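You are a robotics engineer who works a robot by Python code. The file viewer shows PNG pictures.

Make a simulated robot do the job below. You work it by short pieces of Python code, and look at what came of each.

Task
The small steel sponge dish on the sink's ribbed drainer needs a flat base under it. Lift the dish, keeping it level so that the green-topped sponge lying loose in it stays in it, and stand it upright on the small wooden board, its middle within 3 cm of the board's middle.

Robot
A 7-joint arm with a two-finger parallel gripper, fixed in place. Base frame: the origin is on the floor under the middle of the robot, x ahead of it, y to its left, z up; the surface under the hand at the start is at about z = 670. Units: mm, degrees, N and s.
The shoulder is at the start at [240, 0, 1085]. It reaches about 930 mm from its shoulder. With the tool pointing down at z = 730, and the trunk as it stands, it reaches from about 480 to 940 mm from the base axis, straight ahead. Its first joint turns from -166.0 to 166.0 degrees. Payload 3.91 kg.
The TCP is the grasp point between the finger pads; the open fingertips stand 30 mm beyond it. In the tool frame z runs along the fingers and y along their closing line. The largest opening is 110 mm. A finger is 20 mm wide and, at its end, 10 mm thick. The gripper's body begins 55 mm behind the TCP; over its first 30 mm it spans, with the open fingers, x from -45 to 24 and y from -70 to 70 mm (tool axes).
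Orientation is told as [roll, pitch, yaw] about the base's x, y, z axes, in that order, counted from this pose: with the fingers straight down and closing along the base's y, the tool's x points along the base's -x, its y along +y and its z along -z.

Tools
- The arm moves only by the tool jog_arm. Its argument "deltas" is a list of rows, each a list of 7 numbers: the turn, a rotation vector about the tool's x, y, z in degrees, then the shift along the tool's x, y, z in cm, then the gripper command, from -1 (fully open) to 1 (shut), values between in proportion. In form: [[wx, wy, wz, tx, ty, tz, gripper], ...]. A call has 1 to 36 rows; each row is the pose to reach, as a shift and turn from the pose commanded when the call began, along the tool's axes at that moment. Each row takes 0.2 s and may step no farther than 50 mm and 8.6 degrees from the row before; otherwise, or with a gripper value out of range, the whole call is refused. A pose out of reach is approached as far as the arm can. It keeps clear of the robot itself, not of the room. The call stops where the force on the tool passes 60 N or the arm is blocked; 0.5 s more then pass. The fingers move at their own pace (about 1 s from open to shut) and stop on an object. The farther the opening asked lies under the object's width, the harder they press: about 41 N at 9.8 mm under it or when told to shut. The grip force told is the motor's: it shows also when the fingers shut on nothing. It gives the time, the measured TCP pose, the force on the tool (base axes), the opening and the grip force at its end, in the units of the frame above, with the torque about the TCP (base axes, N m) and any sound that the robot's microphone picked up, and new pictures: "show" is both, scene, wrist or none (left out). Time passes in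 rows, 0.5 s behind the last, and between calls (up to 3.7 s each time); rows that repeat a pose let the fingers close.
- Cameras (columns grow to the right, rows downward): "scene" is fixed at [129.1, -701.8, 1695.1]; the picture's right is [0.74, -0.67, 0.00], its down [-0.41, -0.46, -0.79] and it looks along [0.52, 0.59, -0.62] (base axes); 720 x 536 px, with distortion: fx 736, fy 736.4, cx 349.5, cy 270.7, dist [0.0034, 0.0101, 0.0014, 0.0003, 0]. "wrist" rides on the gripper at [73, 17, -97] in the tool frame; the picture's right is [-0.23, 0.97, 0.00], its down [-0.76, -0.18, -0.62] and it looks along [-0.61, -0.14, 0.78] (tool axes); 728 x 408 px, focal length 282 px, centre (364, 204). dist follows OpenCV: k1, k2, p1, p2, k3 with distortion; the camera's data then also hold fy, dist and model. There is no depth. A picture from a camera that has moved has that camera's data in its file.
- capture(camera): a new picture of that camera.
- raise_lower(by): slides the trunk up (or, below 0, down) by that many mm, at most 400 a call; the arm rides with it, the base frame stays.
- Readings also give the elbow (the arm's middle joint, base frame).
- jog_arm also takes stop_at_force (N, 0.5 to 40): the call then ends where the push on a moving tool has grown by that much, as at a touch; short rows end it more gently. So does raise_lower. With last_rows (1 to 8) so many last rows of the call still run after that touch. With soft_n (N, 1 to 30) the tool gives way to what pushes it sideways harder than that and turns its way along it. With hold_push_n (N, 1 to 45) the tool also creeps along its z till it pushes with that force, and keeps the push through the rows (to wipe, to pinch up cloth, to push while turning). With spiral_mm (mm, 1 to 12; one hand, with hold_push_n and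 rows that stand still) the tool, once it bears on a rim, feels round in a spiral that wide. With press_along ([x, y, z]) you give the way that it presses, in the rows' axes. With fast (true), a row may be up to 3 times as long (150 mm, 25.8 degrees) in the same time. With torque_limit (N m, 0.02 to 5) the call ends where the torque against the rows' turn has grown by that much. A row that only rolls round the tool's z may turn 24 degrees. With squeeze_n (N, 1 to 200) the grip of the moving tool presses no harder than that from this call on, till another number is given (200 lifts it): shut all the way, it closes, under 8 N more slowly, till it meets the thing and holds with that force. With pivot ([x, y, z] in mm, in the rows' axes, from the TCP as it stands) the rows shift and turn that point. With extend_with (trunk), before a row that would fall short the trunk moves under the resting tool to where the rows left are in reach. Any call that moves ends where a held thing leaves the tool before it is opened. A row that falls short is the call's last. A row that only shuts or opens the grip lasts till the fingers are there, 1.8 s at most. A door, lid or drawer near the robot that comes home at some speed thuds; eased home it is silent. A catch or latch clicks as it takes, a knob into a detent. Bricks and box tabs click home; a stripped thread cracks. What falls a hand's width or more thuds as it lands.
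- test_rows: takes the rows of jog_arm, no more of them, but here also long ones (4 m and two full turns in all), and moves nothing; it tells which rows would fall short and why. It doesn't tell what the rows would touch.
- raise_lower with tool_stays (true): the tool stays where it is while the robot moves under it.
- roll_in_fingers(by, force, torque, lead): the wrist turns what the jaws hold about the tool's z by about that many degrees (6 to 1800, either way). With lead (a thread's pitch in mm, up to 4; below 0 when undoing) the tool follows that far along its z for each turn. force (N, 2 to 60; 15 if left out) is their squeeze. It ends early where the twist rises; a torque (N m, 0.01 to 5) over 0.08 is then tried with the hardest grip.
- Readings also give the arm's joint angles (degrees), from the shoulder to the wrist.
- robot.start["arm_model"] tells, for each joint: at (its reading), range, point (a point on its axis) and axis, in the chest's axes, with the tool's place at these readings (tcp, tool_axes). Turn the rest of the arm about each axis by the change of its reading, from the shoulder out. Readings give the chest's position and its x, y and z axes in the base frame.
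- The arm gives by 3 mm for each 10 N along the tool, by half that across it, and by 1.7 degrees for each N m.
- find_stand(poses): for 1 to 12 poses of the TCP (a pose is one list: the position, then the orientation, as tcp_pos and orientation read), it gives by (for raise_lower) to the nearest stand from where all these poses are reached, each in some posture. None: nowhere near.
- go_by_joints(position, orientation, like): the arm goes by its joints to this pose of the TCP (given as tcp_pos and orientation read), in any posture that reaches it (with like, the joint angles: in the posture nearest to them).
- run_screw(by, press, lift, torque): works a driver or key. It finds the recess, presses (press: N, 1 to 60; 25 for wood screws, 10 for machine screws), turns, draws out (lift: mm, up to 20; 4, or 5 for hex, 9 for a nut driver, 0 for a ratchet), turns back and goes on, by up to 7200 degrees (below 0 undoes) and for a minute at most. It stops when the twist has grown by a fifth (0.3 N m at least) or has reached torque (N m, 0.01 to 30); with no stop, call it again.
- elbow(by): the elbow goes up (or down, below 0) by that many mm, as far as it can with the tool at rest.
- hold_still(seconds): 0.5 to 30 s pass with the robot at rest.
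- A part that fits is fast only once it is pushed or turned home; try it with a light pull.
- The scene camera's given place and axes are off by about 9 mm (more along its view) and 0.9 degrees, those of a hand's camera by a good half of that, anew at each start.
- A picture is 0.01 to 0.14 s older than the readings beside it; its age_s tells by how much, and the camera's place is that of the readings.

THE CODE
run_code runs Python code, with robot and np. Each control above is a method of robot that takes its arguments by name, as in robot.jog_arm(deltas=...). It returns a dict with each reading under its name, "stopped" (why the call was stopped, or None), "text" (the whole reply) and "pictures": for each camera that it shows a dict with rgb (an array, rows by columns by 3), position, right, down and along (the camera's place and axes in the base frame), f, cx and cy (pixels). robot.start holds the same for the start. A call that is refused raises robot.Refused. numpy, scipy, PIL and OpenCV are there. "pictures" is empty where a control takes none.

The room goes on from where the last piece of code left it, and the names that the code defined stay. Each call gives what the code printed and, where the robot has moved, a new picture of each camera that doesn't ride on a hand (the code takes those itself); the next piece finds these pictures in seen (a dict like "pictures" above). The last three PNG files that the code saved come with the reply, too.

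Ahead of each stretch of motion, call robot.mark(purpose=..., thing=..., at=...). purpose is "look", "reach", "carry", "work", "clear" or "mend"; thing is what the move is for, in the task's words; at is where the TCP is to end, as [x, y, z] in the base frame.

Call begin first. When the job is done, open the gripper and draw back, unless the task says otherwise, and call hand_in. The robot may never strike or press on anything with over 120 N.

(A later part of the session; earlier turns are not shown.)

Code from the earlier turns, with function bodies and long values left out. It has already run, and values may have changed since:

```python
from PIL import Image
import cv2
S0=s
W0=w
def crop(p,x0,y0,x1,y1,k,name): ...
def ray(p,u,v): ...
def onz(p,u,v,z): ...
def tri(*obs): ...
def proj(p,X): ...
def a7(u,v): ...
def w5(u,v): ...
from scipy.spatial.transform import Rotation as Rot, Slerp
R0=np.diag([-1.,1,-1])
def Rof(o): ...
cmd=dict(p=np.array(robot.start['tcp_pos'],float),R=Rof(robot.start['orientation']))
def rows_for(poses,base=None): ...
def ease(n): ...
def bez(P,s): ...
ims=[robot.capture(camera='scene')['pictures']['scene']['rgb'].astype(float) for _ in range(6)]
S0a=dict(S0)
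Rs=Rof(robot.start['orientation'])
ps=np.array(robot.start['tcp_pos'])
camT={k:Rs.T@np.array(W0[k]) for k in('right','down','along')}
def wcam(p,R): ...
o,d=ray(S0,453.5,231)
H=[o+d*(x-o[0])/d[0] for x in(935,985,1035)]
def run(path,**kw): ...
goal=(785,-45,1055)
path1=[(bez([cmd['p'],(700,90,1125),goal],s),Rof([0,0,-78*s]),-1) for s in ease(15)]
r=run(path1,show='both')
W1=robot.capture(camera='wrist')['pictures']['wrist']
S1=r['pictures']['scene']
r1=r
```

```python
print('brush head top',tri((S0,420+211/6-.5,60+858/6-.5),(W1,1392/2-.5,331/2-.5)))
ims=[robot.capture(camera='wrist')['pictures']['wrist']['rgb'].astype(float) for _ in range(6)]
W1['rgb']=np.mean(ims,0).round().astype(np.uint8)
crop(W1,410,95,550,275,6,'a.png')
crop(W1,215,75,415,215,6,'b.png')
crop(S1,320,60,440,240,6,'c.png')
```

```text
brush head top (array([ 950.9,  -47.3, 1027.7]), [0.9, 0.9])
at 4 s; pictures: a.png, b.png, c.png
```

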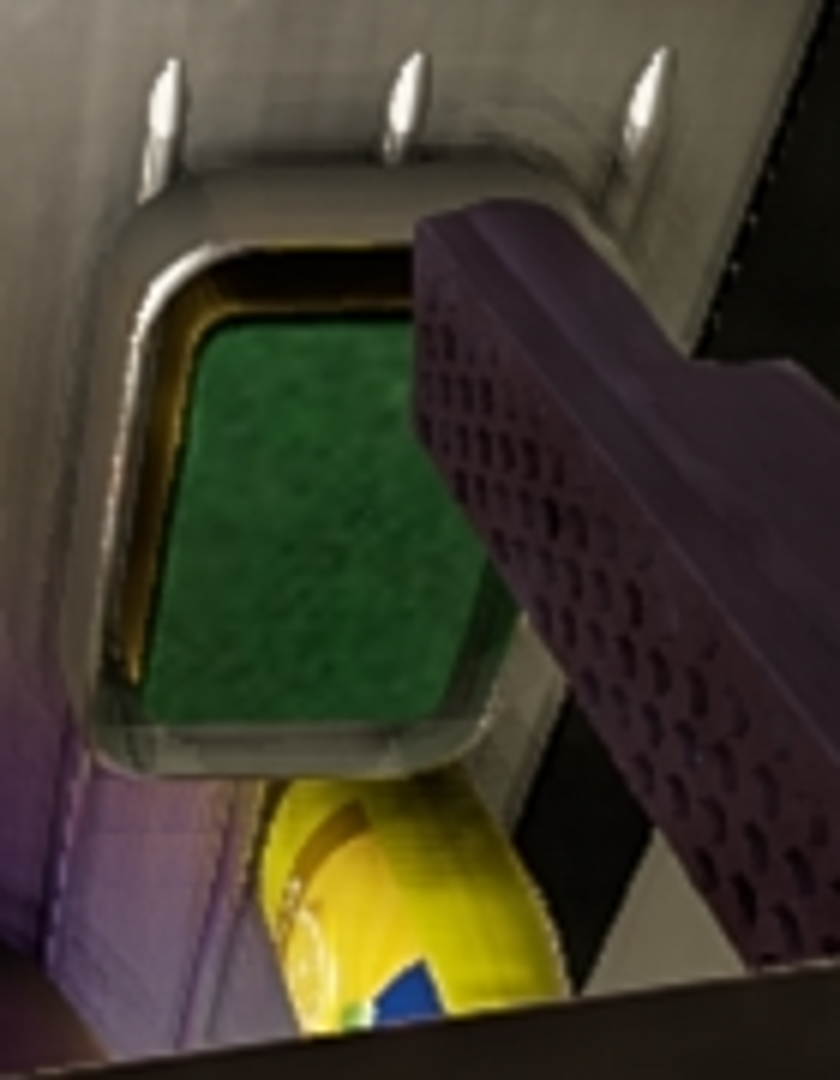

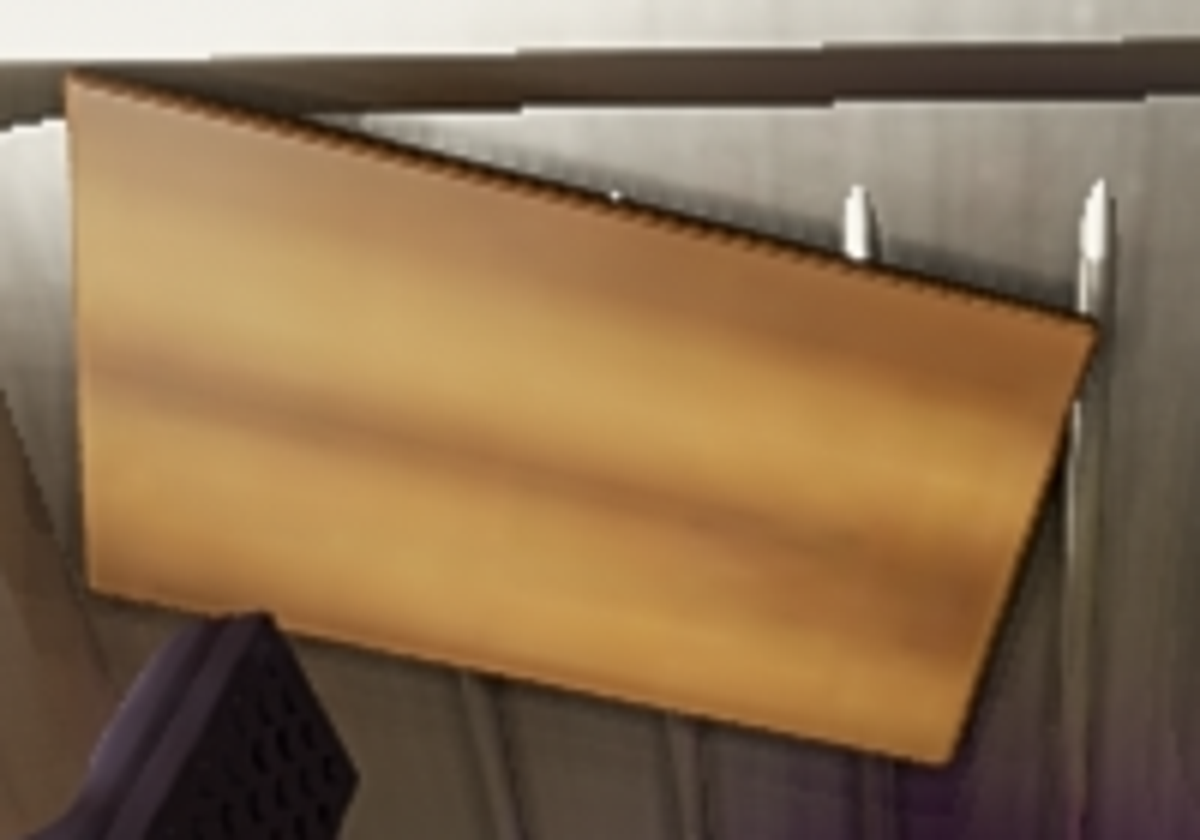

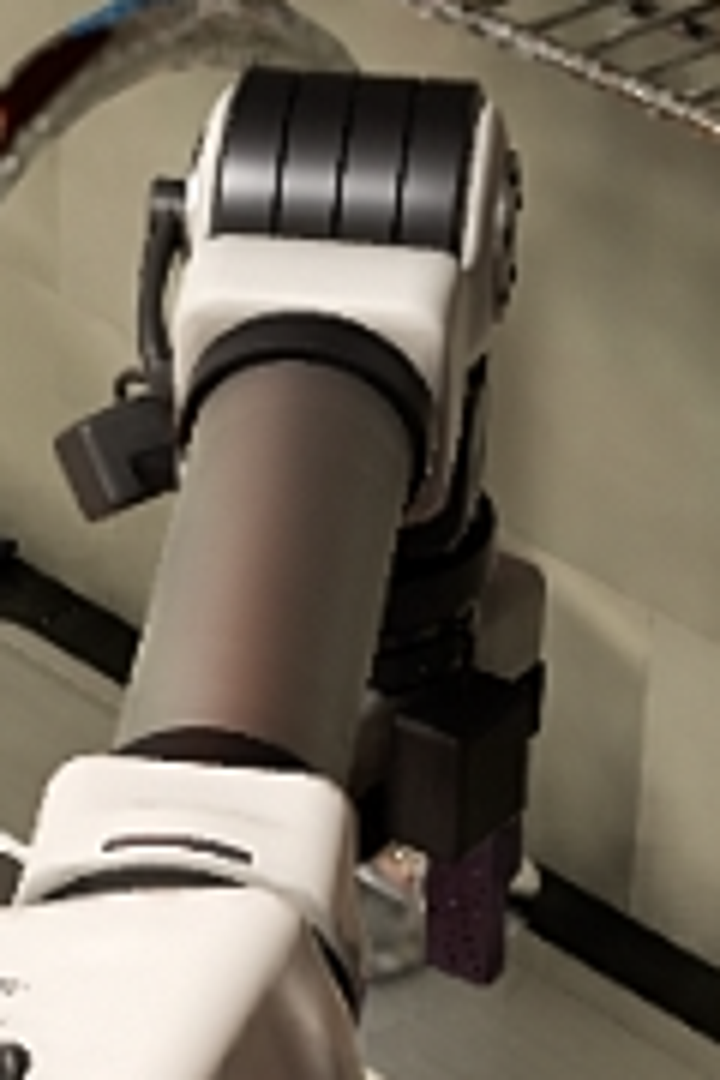

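```python
from scipy.optimize import least_squares
def px(x0,y0,k,u,v): return (x0+(u+.5)/k-.5,y0+(v+.5)/k-.5)
R1=Rof(r1['orientation']);p1=np.array(r1['tcp_pos'])
for t in [(10,55,30),(-10,55,30),(10,-55,30),(-10,-55,30)]: print(t,proj(W0,ps+Rs@np.array(t)))
print(px(410,95,6,416,220),px(410,95,6,416,428),px(215,75,6,268,613),px(215,75,6,359,778))
def adj(p,x,Rt=None):
    q=dict(p);Rt=np.eye(3) if Rt is None else Rt
    D=Rot.from_rotvec(Rt@x[3:6],degrees=True).as_matrix()
    for k in('right','down','along'): q[k]=D@np.array(p[k])
    q['position']=np.array(p['position'])+Rt@x[:3];return q
CAM={'S':(S0,None),'W0':(W0,Rs),'W1':(W1,R1)}
OBS={
 'A':{'S':px(290,310,6,109,358),'W0':px(60,90,5,545,177),'W1':px(215,75,6,67,76)},
 'B':{'S':px(290,310,6,733,138),'W0':px(60,90,5,731,651),'W1':px(215,75,6,1098,328)},
 'C':{'S':px(290,310,6,935,394),'W0':px(60,90,5,441,642),'W1':px(215,75,6,948,767)},
 'D':{'S':px(290,310,6,281,638),'W0':px(60,90,5,175,161),'W1':px(215,75,6,91,588)},
 'rib1':{'S':px(290,310,6,672,127),'W1':px(215,75,6,1101,179)},
 'rib2':{'S':px(290,310,6,781,55),'W1':px(410,95,6,174,58)},
 'brush':{'S':px(420,60,6,211,858),'W1':px(0,0,2,1392,331)},
 'pinkcap':{'S':px(490,215,6,733,390),'W0':px(0,0,2,152,738)},
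 'whitecap':{'S':px(280,200,3,1125,348),'W0':px(0,0,2,106,722)},
 'yellowcap':{'S':px(490,215,6,465,103),'W0':px(0,0,2,165,790)},
}
KNOWN=[('W1',p1+R1@np.array((10,55,30)),px(410,95,6,416,220)),('W1',p1+R1@np.array((-10,55,30)),px(410,95,6,416,428)),
 ('W1',p1+R1@np.array((10,-55,30)),px(215,75,6,268,613)),('W1',p1+R1@np.array((-10,-55,30)),px(215,75,6,359,778)),
 ('S',ps+Rs@np.array((10,-65,30)),px(60,0,6,752,984)),('S',ps+Rs@np.array((-10,-65,30)),px(60,0,6,815,962)),
 ('S',ps+Rs@np.array((10,55,30)),px(60,0,6,512,815)),('S',ps+Rs@np.array((-10,55,30)),px(60,0,6,575,792)),
 ('S',p1+R1@np.array((-10,55,30)),px(320,60,6,487,985))]
def cams(x): return {k:adj(p,x[:6] if Rt is None else x[6:12],Rt) for k,(p,Rt) in CAM.items()}
def BA():
    names=list(OBS)
    X0=np.concatenate([tri(*[(CAM[c][0],*uv) for c,uv in OBS[n].items()])[0] for n in names])
    def res(x):
        C=cams(x);r=[x[:3]/7,x[3:6]/.6,x[6:9]/4,x[9:12]/.35]
        for i,n in enumerate(names):
            for c,uv in OBS[n].items(): r.append((proj(C[c],x[12+3*i:15+3*i])-uv)/(2 if 'cap' in n else .6))
        for c,X,uv in KNOWN: r.append((proj(C[c],X)-uv)/(1 if c=='S' else 2))
        return np.concatenate(r)
    so=least_squares(res,np.r_[np.zeros(12),X0],loss='soft_l1')
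    print('cost',so.cost,'scene',so.x[:6].round(2).tolist(),'wrist',so.x[6:12].round(2).tolist())
    C=cams(so.x);P={n:so.x[12+3*i:15+3*i] for i,n in enumerate(names)}
    for n in names: print(n,P[n],[(proj(C[c],P[n])-uv).round(1).tolist() for c,uv in OBS[n].items()])
    for c,X,uv in KNOWN: print(c,proj(C[c],X)-uv)
    return so.x[:12],C,P
xc,C,P=BA()
```

```text
(10, 55, 30) [473.1 124.7]
(-10, 55, 30) [472.8 161.1]
(10, -55, 30) [257.2 170. ]
(-10, -55, 30) [273.3 199.4]
(478.9166666666667, 131.25) (478.9166666666667, 165.91666666666669) (259.25, 176.75) (274.4166666666667, 204.25)
cost 7.82399756813097 scene [13.69, -1.1, -8.02, -0.26, 0.1, 0.07] wrist [2.72, 0.99, 4.49, 0.26, 0.11, 0.14]
A [638.2 -51.9 842.6] [[0.2, -0.0], [-0.4, -0.1], [0.1, -0.3]]
B [ 819.4 -102.5  843.9] [[-0.4, 0.1], [0.6, -0.0], [0.0, 0.5]]
C [ 789.7 -206.7  844.9] [[0.3, -0.1], [0.3, -0.0], [-0.4, 0.0]]
D [ 609.2 -154.7  843.7] [[0.3, 0.1], [-0.3, 0.2], [-0.2, -0.6]]
rib1 [820.1 -78.5 830.8] [[-0.5, 0.1], [0.2, 0.1]]
rib2 [864.9 -78.8 831.7] [[-0.1, 0.0], [0.0, 0.0]]
brush [ 962.8  -50.3 1014.4] [[0.0, -0.1], [-0.0, -0.0]]
pinkcap [ 951.1 -350.8 1036.6] [[-0.2, 0.6], [0.2, 0.7]]
whitecap [ 951.3 -422.3 1016.8] [[-0.2, 0.6], [0.2, 0.8]]
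yellowcap [ 936.6 -275.8 1085.8] [[-0.1, 0.5], [0.1, 0.5]]
W1 [-0.3 -1.2]
W1 [-1.   0.6]
W1 [ 0.5 -1. ]
W1 [1.5 0.7]
S [-0.2  0.3]
S [ 0.6 -0.5]
S [-0.1  0.1]
S [ 0.4 -0. ]
S [-0.7 -0.5]
at 4 s; pictures: none, as the robot has not moved
```

```python
def rr(cx,cy,L,Wd,r,ang,z,n=12):
    pts=[]
    for i,(sx,sy) in enumerate([(1,1),(-1,1),(-1,-1),(1,-1)]):
        for a in np.linspace(i*90,i*90+90,n):
            pts.append((sx*(Wd/2-r)+r*np.cos(np.radians(a)),sy*(L/2-r)+r*np.sin(np.radians(a))))
    pts=np.array(pts+pts[:1]);c,s=np.cos(np.radians(ang)),np.sin(np.radians(ang))
    return np.c_[cx+c*pts[:,0]-s*pts[:,1],cy+s*pts[:,0]+c*pts[:,1],np.full(len(pts),z)]
def pdist(poly,q):
    a=poly[:-1];b=poly[1:];d=b-a;t=np.clip(((q-a)*d).sum(1)/((d*d).sum(1)+1e-9),0,1)
    return np.linalg.norm(a+t[:,None]*d-q,axis=1).min()
RIM={'S':[a7(*q) for q in [(235,425),(320,487),(385,525),(470,585),(540,633),(600,634),(680,590),(760,538),(793,490),(760,437),(660,375),(560,313),(470,258),(400,245),(300,300),(235,345),(208,385)]],
 'W1':[px(410,95,6,*q) for q in [(400,243),(300,243),(225,245),(170,275),(138,330),(122,450),(105,590),(90,720),(110,765),(200,777),(350,779),(430,772),(480,730),(515,630)]],
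 'W0':[w5(*q) for q in [(640,792),(560,806),(510,820)]]}
def fit(RIM,C,x0):
    def res(x):
        out=[]
        for c,pts in RIM.items():
            poly=np.array([proj(C[c],X) for X in rr(*x)])
            out+=[pdist(poly,np.array(q)) for q in pts]
        return out
    so=least_squares(res,x0,loss='soft_l1',f_scale=.5);print(so.x,so.cost,np.round(so.fun,1));return so.x
dish=fit(RIM,C,[897,-158,130,90,18,0,868])
def overlay(p,cam,polys,box,k,name):
    x0,y0,x1,y1=box
    im=np.array(Image.fromarray(p['rgb'][y0:y1,x0:x1]).resize(((x1-x0)*k,(y1-y0)*k),Image.BICUBIC))
    for poly in polys:
        q=np.array([(proj(cam,X)-(x0,y0)+.5)*k-.5 for X in poly]).round().astype(np.int32)
        cv2.polylines(im,[q],False,(255,0,0),1,cv2.LINE_AA)
    Image.fromarray(im).save(name)
bot=dish.copy();bot[6]=834
overlay(S0a,C['S'],[rr(*dish),rr(*bot)],(400,255,560,385),7,'a.png')
overlay(W1,C['W1'],[rr(*dish),rr(*bot)],(410,95,550,275),6,'b.png')
print('sponge top',tri((C['S'],*a7(270,392)),(C['W1'],*px(410,95,6,205,332))))
print('recess back edge',[onz(C['W1'],*px(0,0,2,*q),831) for q in[(1100,178),(1055,305)]],[onz(C['W1'],*px(0,0,2,*q),841) for q in[(1150,210),(1105,320)]])
print('brush bottom',tri((C['S'],*px(420,60,6,195,1030)),(C['W1'],*px(0,0,2,1240,245))))
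```

```text
[ 898.6 -160.2  126.7   86.3   17.6    0.5  872.2] 3.630654106875121 [0.7 1.3 0.6 1.  1.3 0.1 0.2 0.6 0.5 0.5 0.4 0.4 0.2 0.2 0.2 0.2 0.1 0.6
 0.1 0.4 0.2 0.  0.1 0.3 0.6 0.2 0.2 0.7 0.8 0.4 0.7 0.5 0.4 1. ]
sponge top (array([ 867.9, -114.6,  872. ]), [0.6, 0.6])
recess back edge [array([982.4, -65. , 831. ]), array([ 983.9, -141.5,  831. ])] [array([1009.6,  -79.3,  841. ]), array([1011.8, -147.1,  841. ])]
brush bottom (array([963.3, -50.6, 955.4]), [0.1, 0.1])
at 4 s; pictures: a.png, b.png
```

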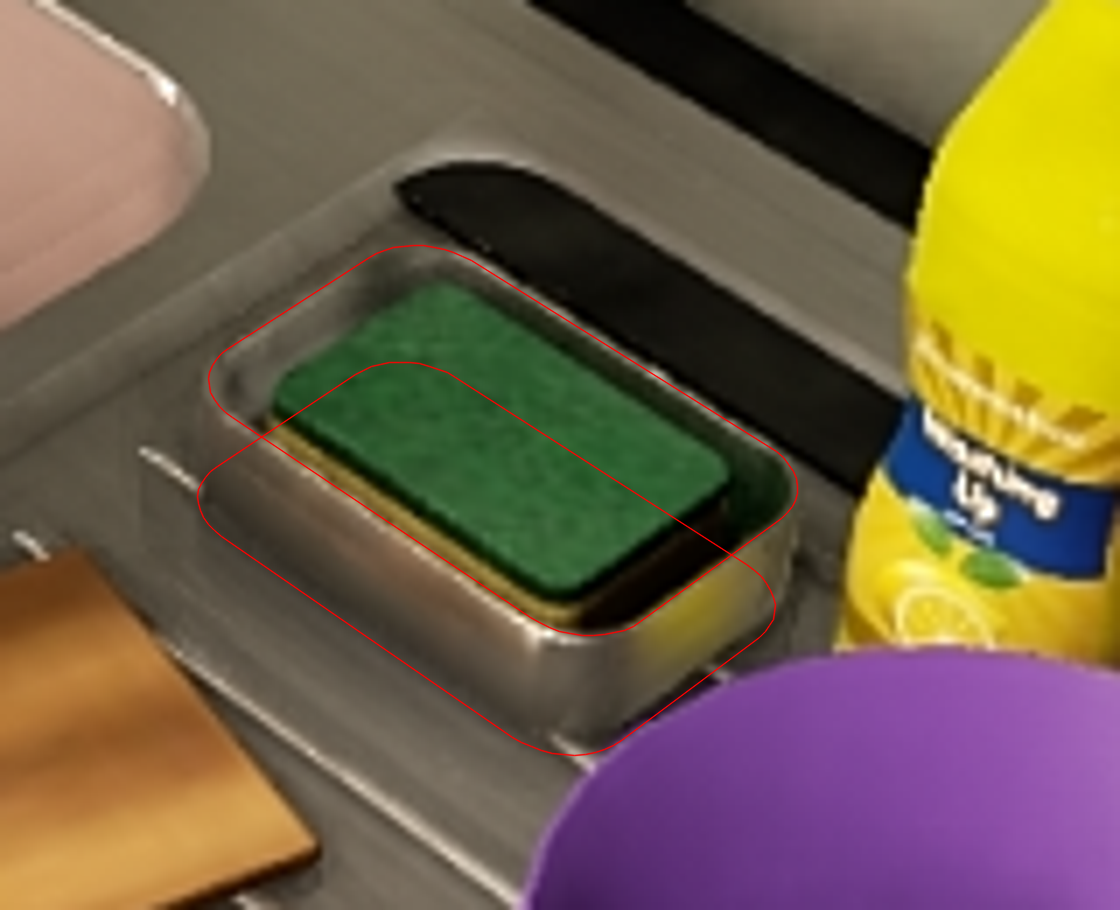

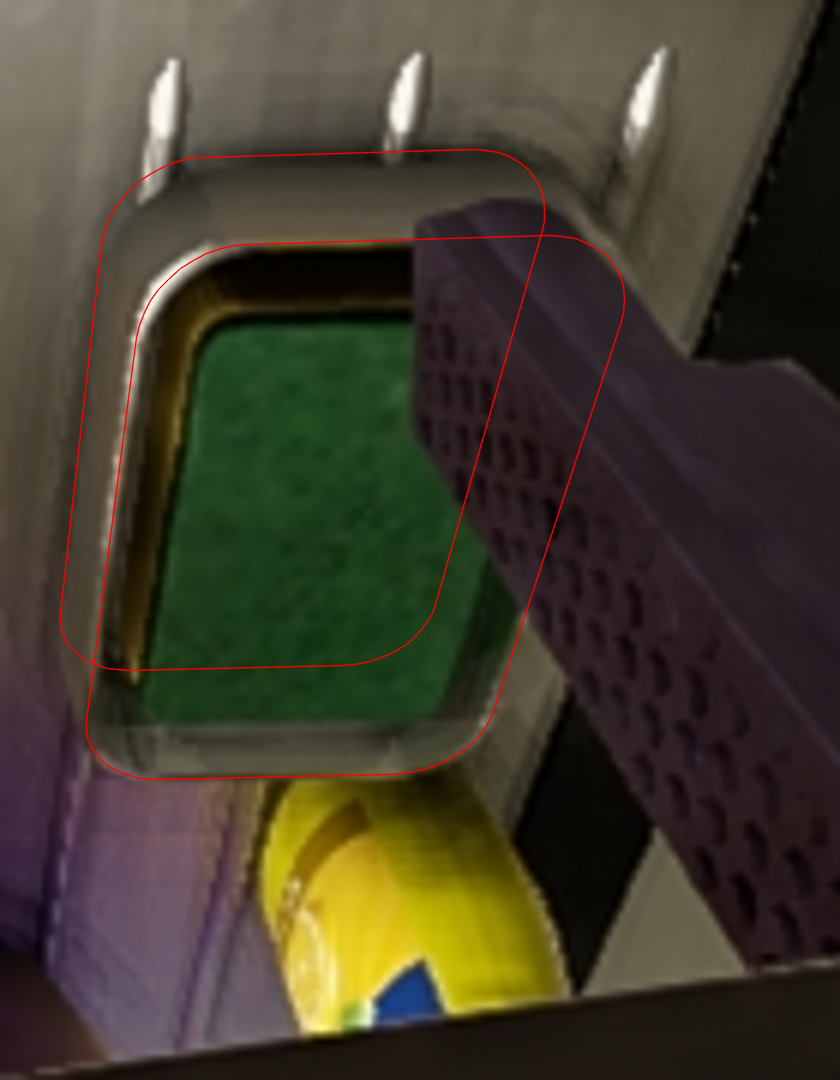

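```python
import itertools
from scipy.spatial import ConvexHull
def boxT(h,back):
    c=camT['position']-back*camT['along']
    return np.array([c+a*h[0]*camT['right']+b*h[1]*camT['down']+d*h[2]*camT['along'] for a,b,d in itertools.product((-1,1),repeat=3)])
out0=[px(60,0,6,*q) for q in[(145,405),(198,352),(215,345),(288,435),(280,460),(225,505),(150,450)]]
out1=[px(320,60,6,*q) for q in[(54,440),(75,490),(92,520),(150,498),(110,408)]]
def hull(cam,Xs):
    q=np.array([proj(cam,X) for X in Xs]);v=ConvexHull(q).vertices;return q[np.r_[v,v[:1]]]
def res(x):
    B=boxT(x[:3],x[3]);h0=hull(C['S'],ps+B@Rs.T);h1=hull(C['S'],p1+B@R1.T)
    return [pdist(h0,np.array(q)) for q in out0]+[pdist(h1,np.array(q)) for q in out1]
so=least_squares(res,[13,13,13,16]);print(so.x,np.round(so.fun,1))
CB=boxT(so.x[:3],so.x[3]);print(CB.min(0),CB.max(0))
edges=np.array([a+(b-a)*t for a,b in itertools.combinations(CB,2) for t in np.linspace(0,1,7)])
body=np.array([(x,y,-70) for x in np.linspace(-45,24,8) for y in np.linspace(-72,72,15)])
def clear(p,R):
    E=p+edges@R.T;B=p+body@R.T
    db=lambda Q:np.hypot(Q[:,0]-963,Q[:,1]+50.4).min()-21
    dy=lambda Q:np.hypot(Q[:,0]-936.6,Q[:,1]+276).min()-42
    return round(db(E)),round(db(B)),round(dy(B))
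hov=(898.6,-168,922)
path2=[(bez([cmd['p'],(815,-135,1010),(885,-168,965),hov],s),Rof([0,0,-78-11.5*min(1,s*1.2)]),-1) for s in ease(13)]
for p,R,g in path2: print(p,clear(p,R))
print(robot.test_rows(deltas=rows_for(path2+[((898.6,-168,872),Rof([0,0,-89.5]),-1)]))['text'])
for z in(1190,1200,1210): print(onz(C['S'],550,129,z),onz(C['S'],472,101,z))
```

```text
[ 7.9 13.1 11.3 15.9] [1.1 0.3 2.8 0.2 0.9 1.  2.2 0.5 1.1 0.2 0.4 0.2]
[  64.6    7.9 -126.1] [101.8  31.1 -92.1]
[ 786.5  -49.5 1052.7] (159, 80, 167)
[ 791.2  -61.5 1046.4] (150, 78, 154)
[ 799.1  -78.4 1036.8] (136, 73, 134)
[ 810.3  -97.5 1024.5] (120, 65, 111)
[ 824.3 -116.3 1010.5] (102, 57, 87)
[ 840.  -133.1  995.4] (83, 53, 66)
[ 855.8 -146.5  980.1] (63, 55, 48)
[ 870.2 -156.4  965.2] (46, 61, 36)
[ 881.9 -162.7  951.4] (33, 66, 28)
[ 890.2 -166.1  939.5] (25, 70, 23)
[ 895.3 -167.6  930.2] (21, 72, 22)
[ 897.9 -168.   924.2] (19, 72, 21)
[ 898.6 -168.   922. ] (18, 72, 21)
every row is in reach
[ 995.7 -182.2 1190. ] [ 981.7  -47.4 1190. ]
[ 978.5 -192.7 1200. ] [ 964.8  -60.6 1200. ]
[ 961.4 -203.2 1210. ] [ 947.9  -73.8 1210. ]
at 4 s; pictures: scene
```

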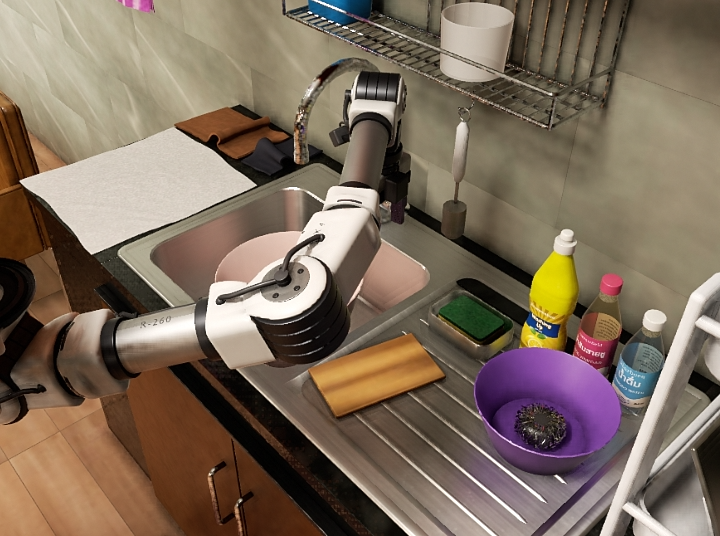

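```python
robot.mark(purpose='reach',thing='steel sponge dish',at=[898.6,-168,922])
r2=run(path2,show='none')
W2=robot.capture(camera='wrist')['pictures']['wrist'];S2=robot.capture(camera='scene')['pictures']['scene']
R2=Rof(r2['orientation']);p2=np.array(r2['tcp_pos'])
c2=adj(W2,xc[6:12],R2)
tips=[np.array([p2+R2@np.array(t)-(0,0,p2[2]-30-872) for t in[(10,s*55,30),(-10,s*55,30),(-10,s*65,30),(10,s*65,30),(10,s*55,30)]]) for s in(1,-1)]
overlay(W2,c2,[rr(*dish)]+tips,(180,20,560,300),3,'a.png')
crop(S2,400,120,600,380,4,'b.png')
```

```text
time: 6.4
tcp_pos: [898.2, -167.2, 922.4]
orientation: [-0.3, -0.2, -89.4]
wrist_force: [0.3, 0.6, 0.2]
moment: [0.0, 0.0, 0.0]
grip_width: 110.0
grip_force: 0.0
joint angles: [39.4, 94.4, -91.1, 50.3, -86.0, 92.3, -79.7]
elbow: [543.1, -200.8, 1112.5]
joints allow a turn about the tool's z of: [250.0, -90.0]
trunk travel left (down, up): [-600.0, 82.0]
chest position: [139.5, -0.3, 1085.4]
chest axes: [[1.0, 0.0, 0.0], [0.0, 1.0, -0.0001], [0.0, 0.0001, 1.0]]
at 6 s; pictures: scene, a.png, b.png
```

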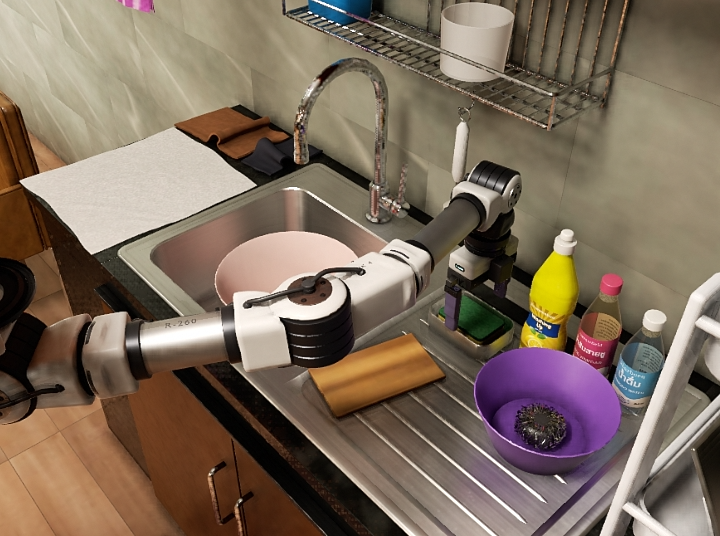

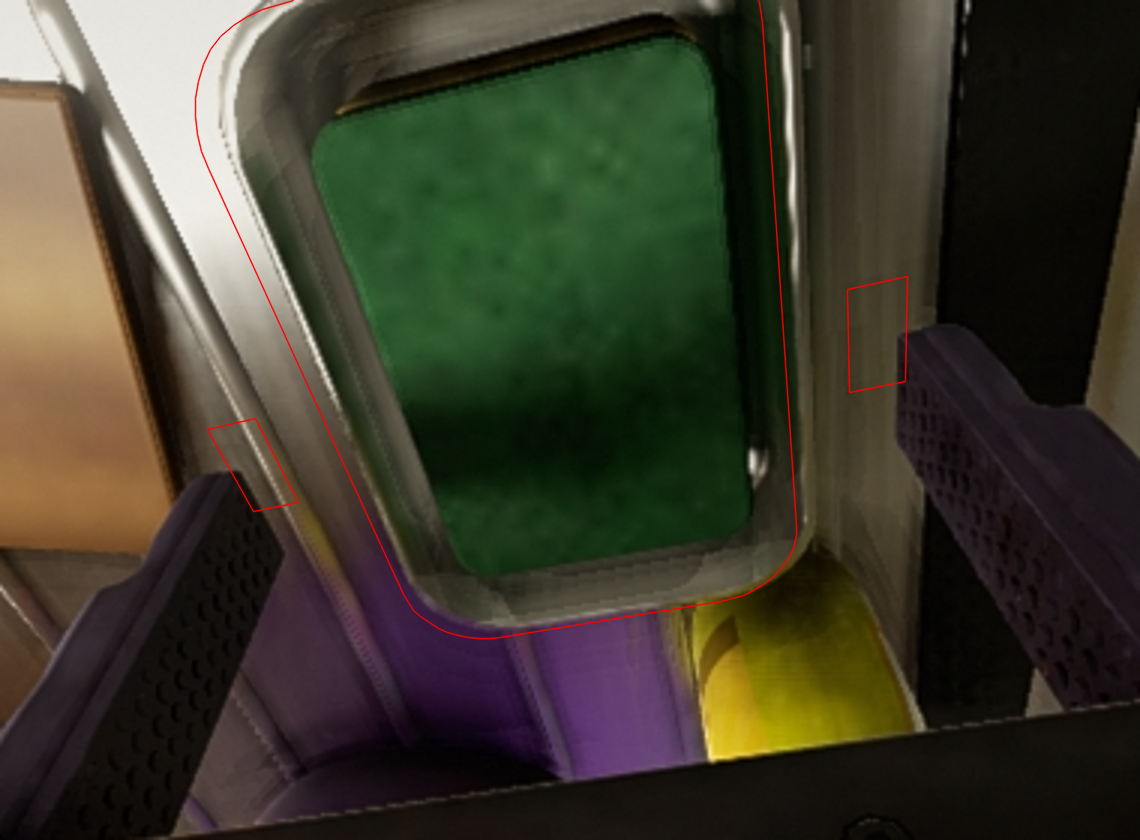

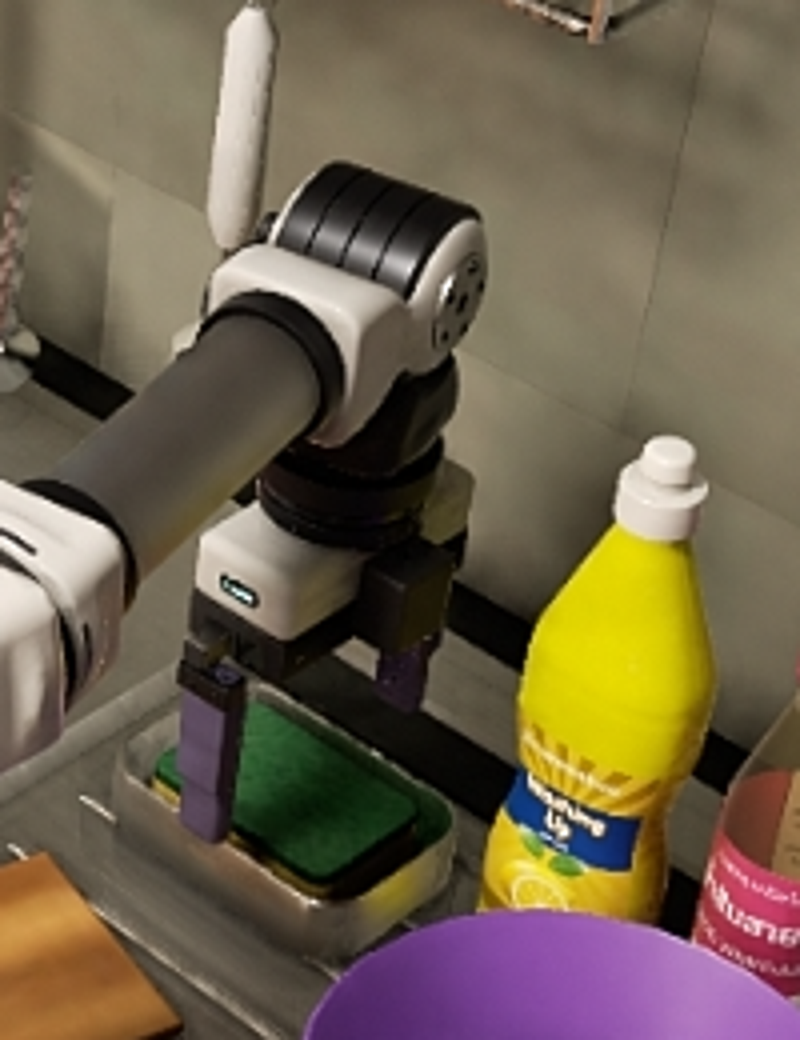

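```python
CAM['W2']=(W2,R2)
q=lambda u,v:px(180,20,3,u,v)
OBS['B']['W2']=q(64,94)
KNOWN+=[('S',p2+R2@np.array((-10,55,30)),px(400,120,4,416,712)),('S',p2+R2@np.array((-10,-65,30)),px(400,120,4,219,844))]
xc,C,P=BA()
RIM['W2']=[q(*a) for a in[(220,100),(247,210),(318,380),(395,580),(450,622),(520,628),(700,604),(780,581),(812,520),(806,300),(799,100),(235,35)]]
dish=fit(RIM,C,dish)
overlay(W2,C['W2'],[rr(*dish)],(180,0,560,300),3,'a.png')
```

```text
cost 11.893078438013488 scene [14.53, -1.01, -7.62, -0.25, 0.16, 0.08] wrist [2.63, 0.21, 3.54, 0.15, 0.39, -0.13]
A [637.9 -51.5 842.4] [[0.1, -0.0], [-0.4, -0.1], [0.1, -0.3]]
B [ 820.6 -102.1  841. ] [[0.1, 0.8], [1.0, -0.1], [0.7, 0.3], [-0.3, 0.1]]
C [ 790.4 -205.9  843.6] [[0.4, -0.1], [0.2, 0.1], [-0.5, -0.1]]
D [ 609.3 -154.4  843.3] [[0.5, 0.1], [-0.2, 0.2], [-0.2, -0.6]]
rib1 [820.4 -77.5 829.6] [[-0.6, 0.1], [0.3, 0.2]]
rib2 [865.5 -77.7 830.2] [[-0.1, 0.1], [0.1, 0.1]]
brush [ 963.7  -49.5 1014.1] [[0.2, -0.5], [-0.1, -0.1]]
pinkcap [ 953.4 -349.5 1034.3] [[-0.2, 0.6], [0.2, 0.8]]
whitecap [ 953.8 -421.2 1014.3] [[-0.2, 0.6], [0.2, 0.8]]
yellowcap [ 938.7 -274.5 1083.8] [[-0.2, 0.5], [0.2, 0.6]]
W1 [-0.3 -0.6]
W1 [-1.1  1.1]
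W1 [ 1.4 -1.4]
W1 [2.  0.5]
S [-0.1  0.3]
S [ 0.6 -0.5]
S [-0.1  0.1]
S [ 0.4 -0. ]
S [-0.5 -0.6]
S [-2.1 -0.1]
S [-0.8 -0.2]
[ 901.2 -160.   127.7   89.8   19.6   -0.5  870. ] 9.828816001962457 [0.8 1.1 0.3 0.4 0.8 0.5 1.  0.5 1.8 0.4 0.7 1.  1.  0.3 0.6 0.1 0.8 0.8
 0.7 0.4 1.  0.8 0.2 0.6 1.4 0.  0.1 0.3 0.3 1.3 2.4 0.5 0.6 1.3 1.4 0.2
 0.1 2.1 0.4 0.1 1.  2.  0.5 0.4 0.1 0.2]
at 6 s; pictures: a.png
```

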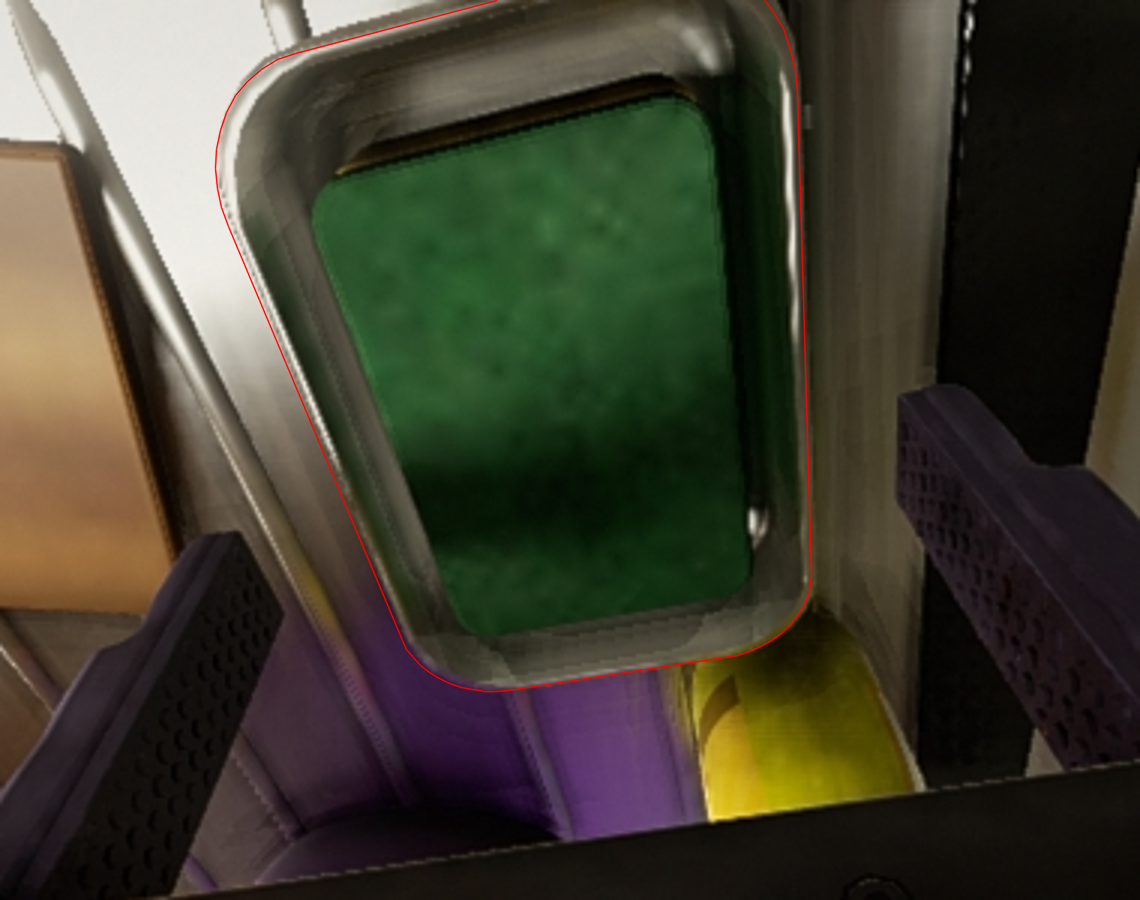

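```python
g=np.array([901.5,-168,872]);Rg=Rof([0,0,-90.2])
a=cmd['p'].copy()
path3=[(bez([a,(901.5,-168,905),g],s),Rof([0,0,-89.5-.7*min(1,2*s)]),-1) for s in ease(6)]+[(g,Rg,1)]
robot.mark(purpose='reach',thing='steel sponge dish',at=list(g))
r3=run(path3,squeeze_n=20,show='none')
W3=robot.capture(camera='wrist')['pictures']['wrist'];S3=robot.capture(camera='scene')['pictures']['scene']
crop(W3,0,0,728,408,2,'a.png');crop(S3,400,150,600,380,4,'b.png')
```

```text
time: 9.5
tcp_pos: [901.4, -168.8, 872.8]
orientation: [-0.1, -0.1, -90.0]
wrist_force: [-0.8, 0.3, 1.0]
moment: [-0.04, 0.05, 0.02]
grip_width: 89.7
grip_force: 18.4
joint angles: [39.1, 90.6, -92.9, 49.7, -87.6, 88.3, -79.4]
elbow: [540.8, -199.0, 1086.7]
joints allow a turn about the tool's z of: [250.0, -90.0]
trunk travel left (down, up): [-600.0, 82.0]
chest position: [139.5, -0.3, 1085.4]
chest axes: [[1.0, 0.0, 0.0], [0.0, 1.0, 0.0], [0.0, 0.0, 1.0]]
at 10 s; pictures: scene, a.png, b.png
```

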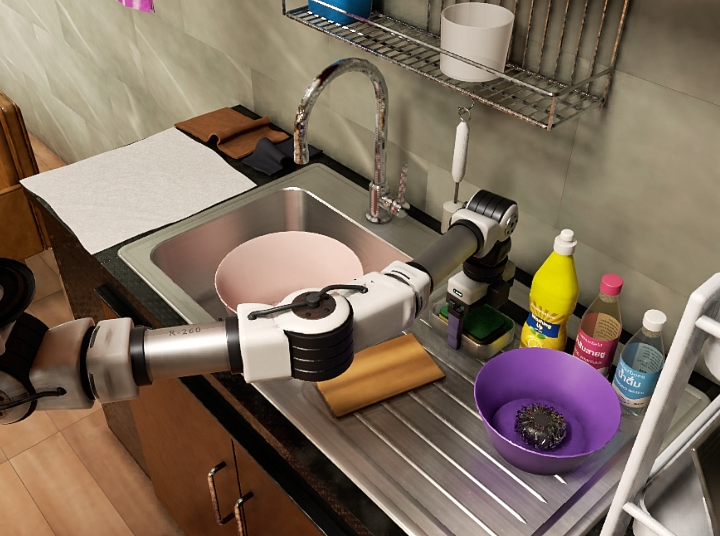

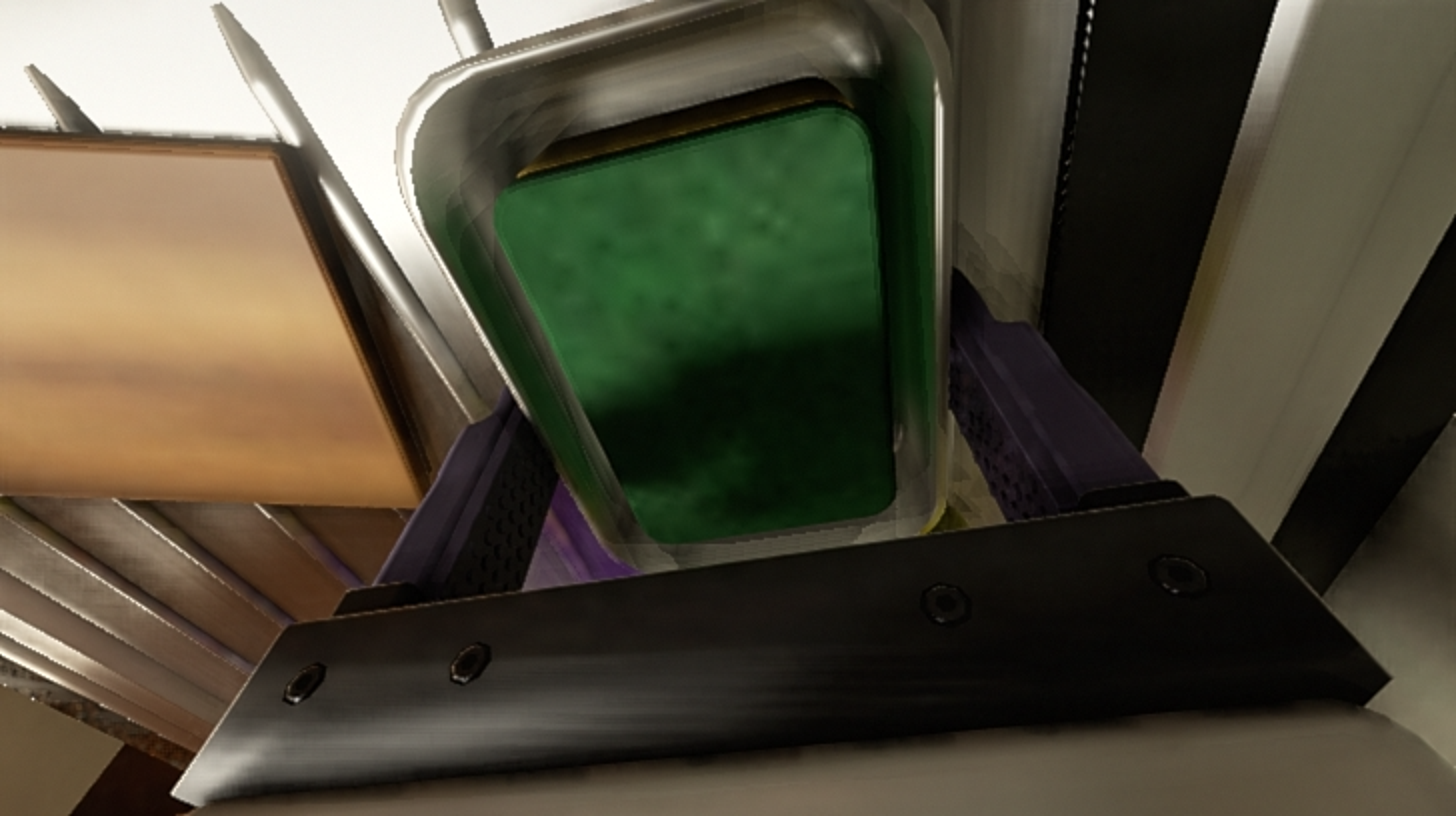

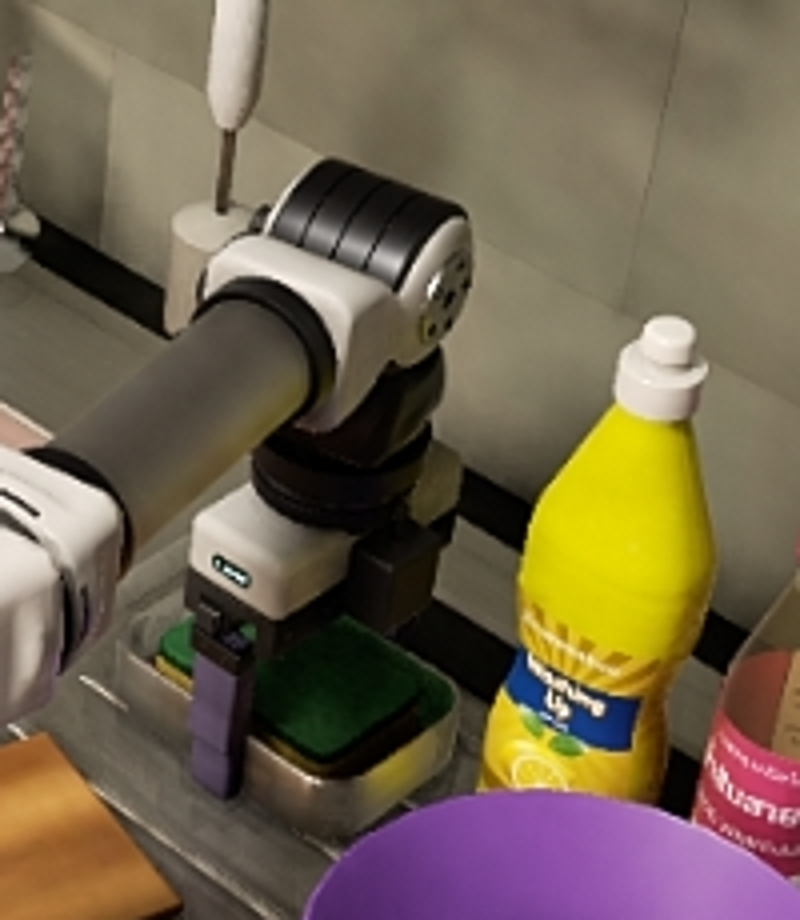

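```python
Bc=np.mean([P[k] for k in 'ABCD'],0);ax=(P['B']-P['A']+P['C']-P['D']);ang=np.degrees(np.arctan2(ax[1],ax[0]))
R3=Rof(r3['orientation']);p3=np.array(r3['tcp_pos'])
offT=R3.T@(np.array([901.4,-160,p3[2]])-p3)
Rp=Rof([0,0,ang]);tp=Bc-Rp@offT;print(Bc,ang,offT,tp)
ctrl=[cmd['p'].copy(),(901.5,-168,925),(880,-165,935),(760,-138,935),(tp[0],tp[1],930),(tp[0],tp[1],894)]
def sm(t): t=np.clip(t,0,1);return t*t*(3-2*t)
path4=[(bez(ctrl,s),Rof([0,0,-90.2+(ang+90.2)*sm((i+1-6)/15)]),1) for i,s in enumerate(ease(23))]
for p,R,_ in path4: print(p,round(Rot.from_matrix(R@R0).as_euler('xyz',degrees=True)[2],1),clear(p,R))
t=robot.test_rows(deltas=rows_for(path4))['text'];print(t)
assert t.startswith('every row')
robot.mark(purpose='carry',thing='steel sponge dish',at=[float(tp[0]),float(tp[1]),882.5])
r4=run(path4,show='none')
W4=robot.capture(camera='wrist')['pictures']['wrist'];S4=robot.capture(camera='scene')['pictures']['scene']
R4=Rof(r4['orientation']);p4=np.array(r4['tcp_pos']);c4=adj(W4,xc[6:12],R4)
dc=p4+R4@offT
foot=rr(dc[0],dc[1],128,90,19,r4['orientation'][2]+90,843);rim=rr(dc[0],dc[1],128,90,19,r4['orientation'][2]+90,p4[2]-2.8)
board=np.array([P[k] for k in 'ABCDA'])
overlay(W4,c4,[board,rim],(0,0,728,408),2,'a.png');overlay(S4,C['S'],[board,foot],(280,260,480,440),5,'b.png')
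```

```text
[ 714.5 -128.5  842.6] -15.67866275890629 [ 8.8 -0.  -0. ] [ 723.  -130.8  842.6]
[ 901.5 -168.   873.4] -90.2 (15, 73, 21)
[ 901.4 -168.   877.5] -90.2 (15, 73, 21)
[ 901.  -167.9  883.4] -90.2 (15, 73, 21)
[ 899.8 -167.7  890.7] -90.2 (16, 73, 21)
[ 897.2 -167.3  898.4] -90.2 (18, 72, 22)
[ 892.7 -166.4  905.9] -90.2 (22, 71, 23)
[ 885.4 -165.   912.8] -89.3 (29, 69, 25)
[ 875.1 -162.9  918.8] -86.6 (43, 65, 30)
[ 861.6 -160.1  923.4] -82.4 (63, 62, 38)
[ 845.2 -156.7  926.8] -77.1 (88, 64, 50)
[ 826.8 -152.8  928.9] -70.9 (117, 74, 65)
[ 807.4 -148.7  929.6] -64.0 (145, 90, 84)
[ 788.3 -144.6  929.1] -56.7 (172, 105, 104)
[ 770.7 -140.9  927.5] -49.2 (197, 112, 124)
[ 755.7 -137.7  924.8] -41.9 (220, 120, 140)
[ 743.7 -135.1  921.1] -35.0 (239, 129, 152)
[ 734.9 -133.3  916.7] -28.8 (254, 138, 159)
[ 729.  -132.1  911.7] -23.4 (265, 146, 161)
[ 725.6 -131.4  906.6] -19.3 (272, 152, 160)
[ 723.9 -131.   901.7] -16.6 (276, 156, 158)
[ 723.2 -130.9  897.7] -15.7 (277, 158, 158)
[ 723.  -130.9  895. ] -15.7 (278, 158, 158)
[ 723.  -130.8  894. ] -15.7 (278, 158, 158)
every row is in reach
time: 12.3
tcp_pos: [838.5, -154.9, 926.1]
orientation: [0.3, -0.2, -74.2]
wrist_force: [0.5, 0.1, -0.6]
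moment: [0.0, 0.03, 0.0]
grip_width: 61.7
grip_force: 0.1
joint angles: [51.5, 95.4, -89.9, 73.8, -85.1, 91.3, -83.5]
elbow: [495.0, -260.5, 1119.1]
joints allow a turn about the tool's z of: [270.0, -80.0]
trunk travel left (down, up): [-600.0, 82.0]
chest position: [140.0, -0.2, 1085.3]
chest axes: [[1.0, -0.0001, -0.0007], [0.0001, 1.0, -0.0002], [0.0007, 0.0002, 1.0]]
stopped in row 12: the held thing left the tool; the commanded pose is now the measured one
at 12 s; pictures: scene, a.png, b.png
```

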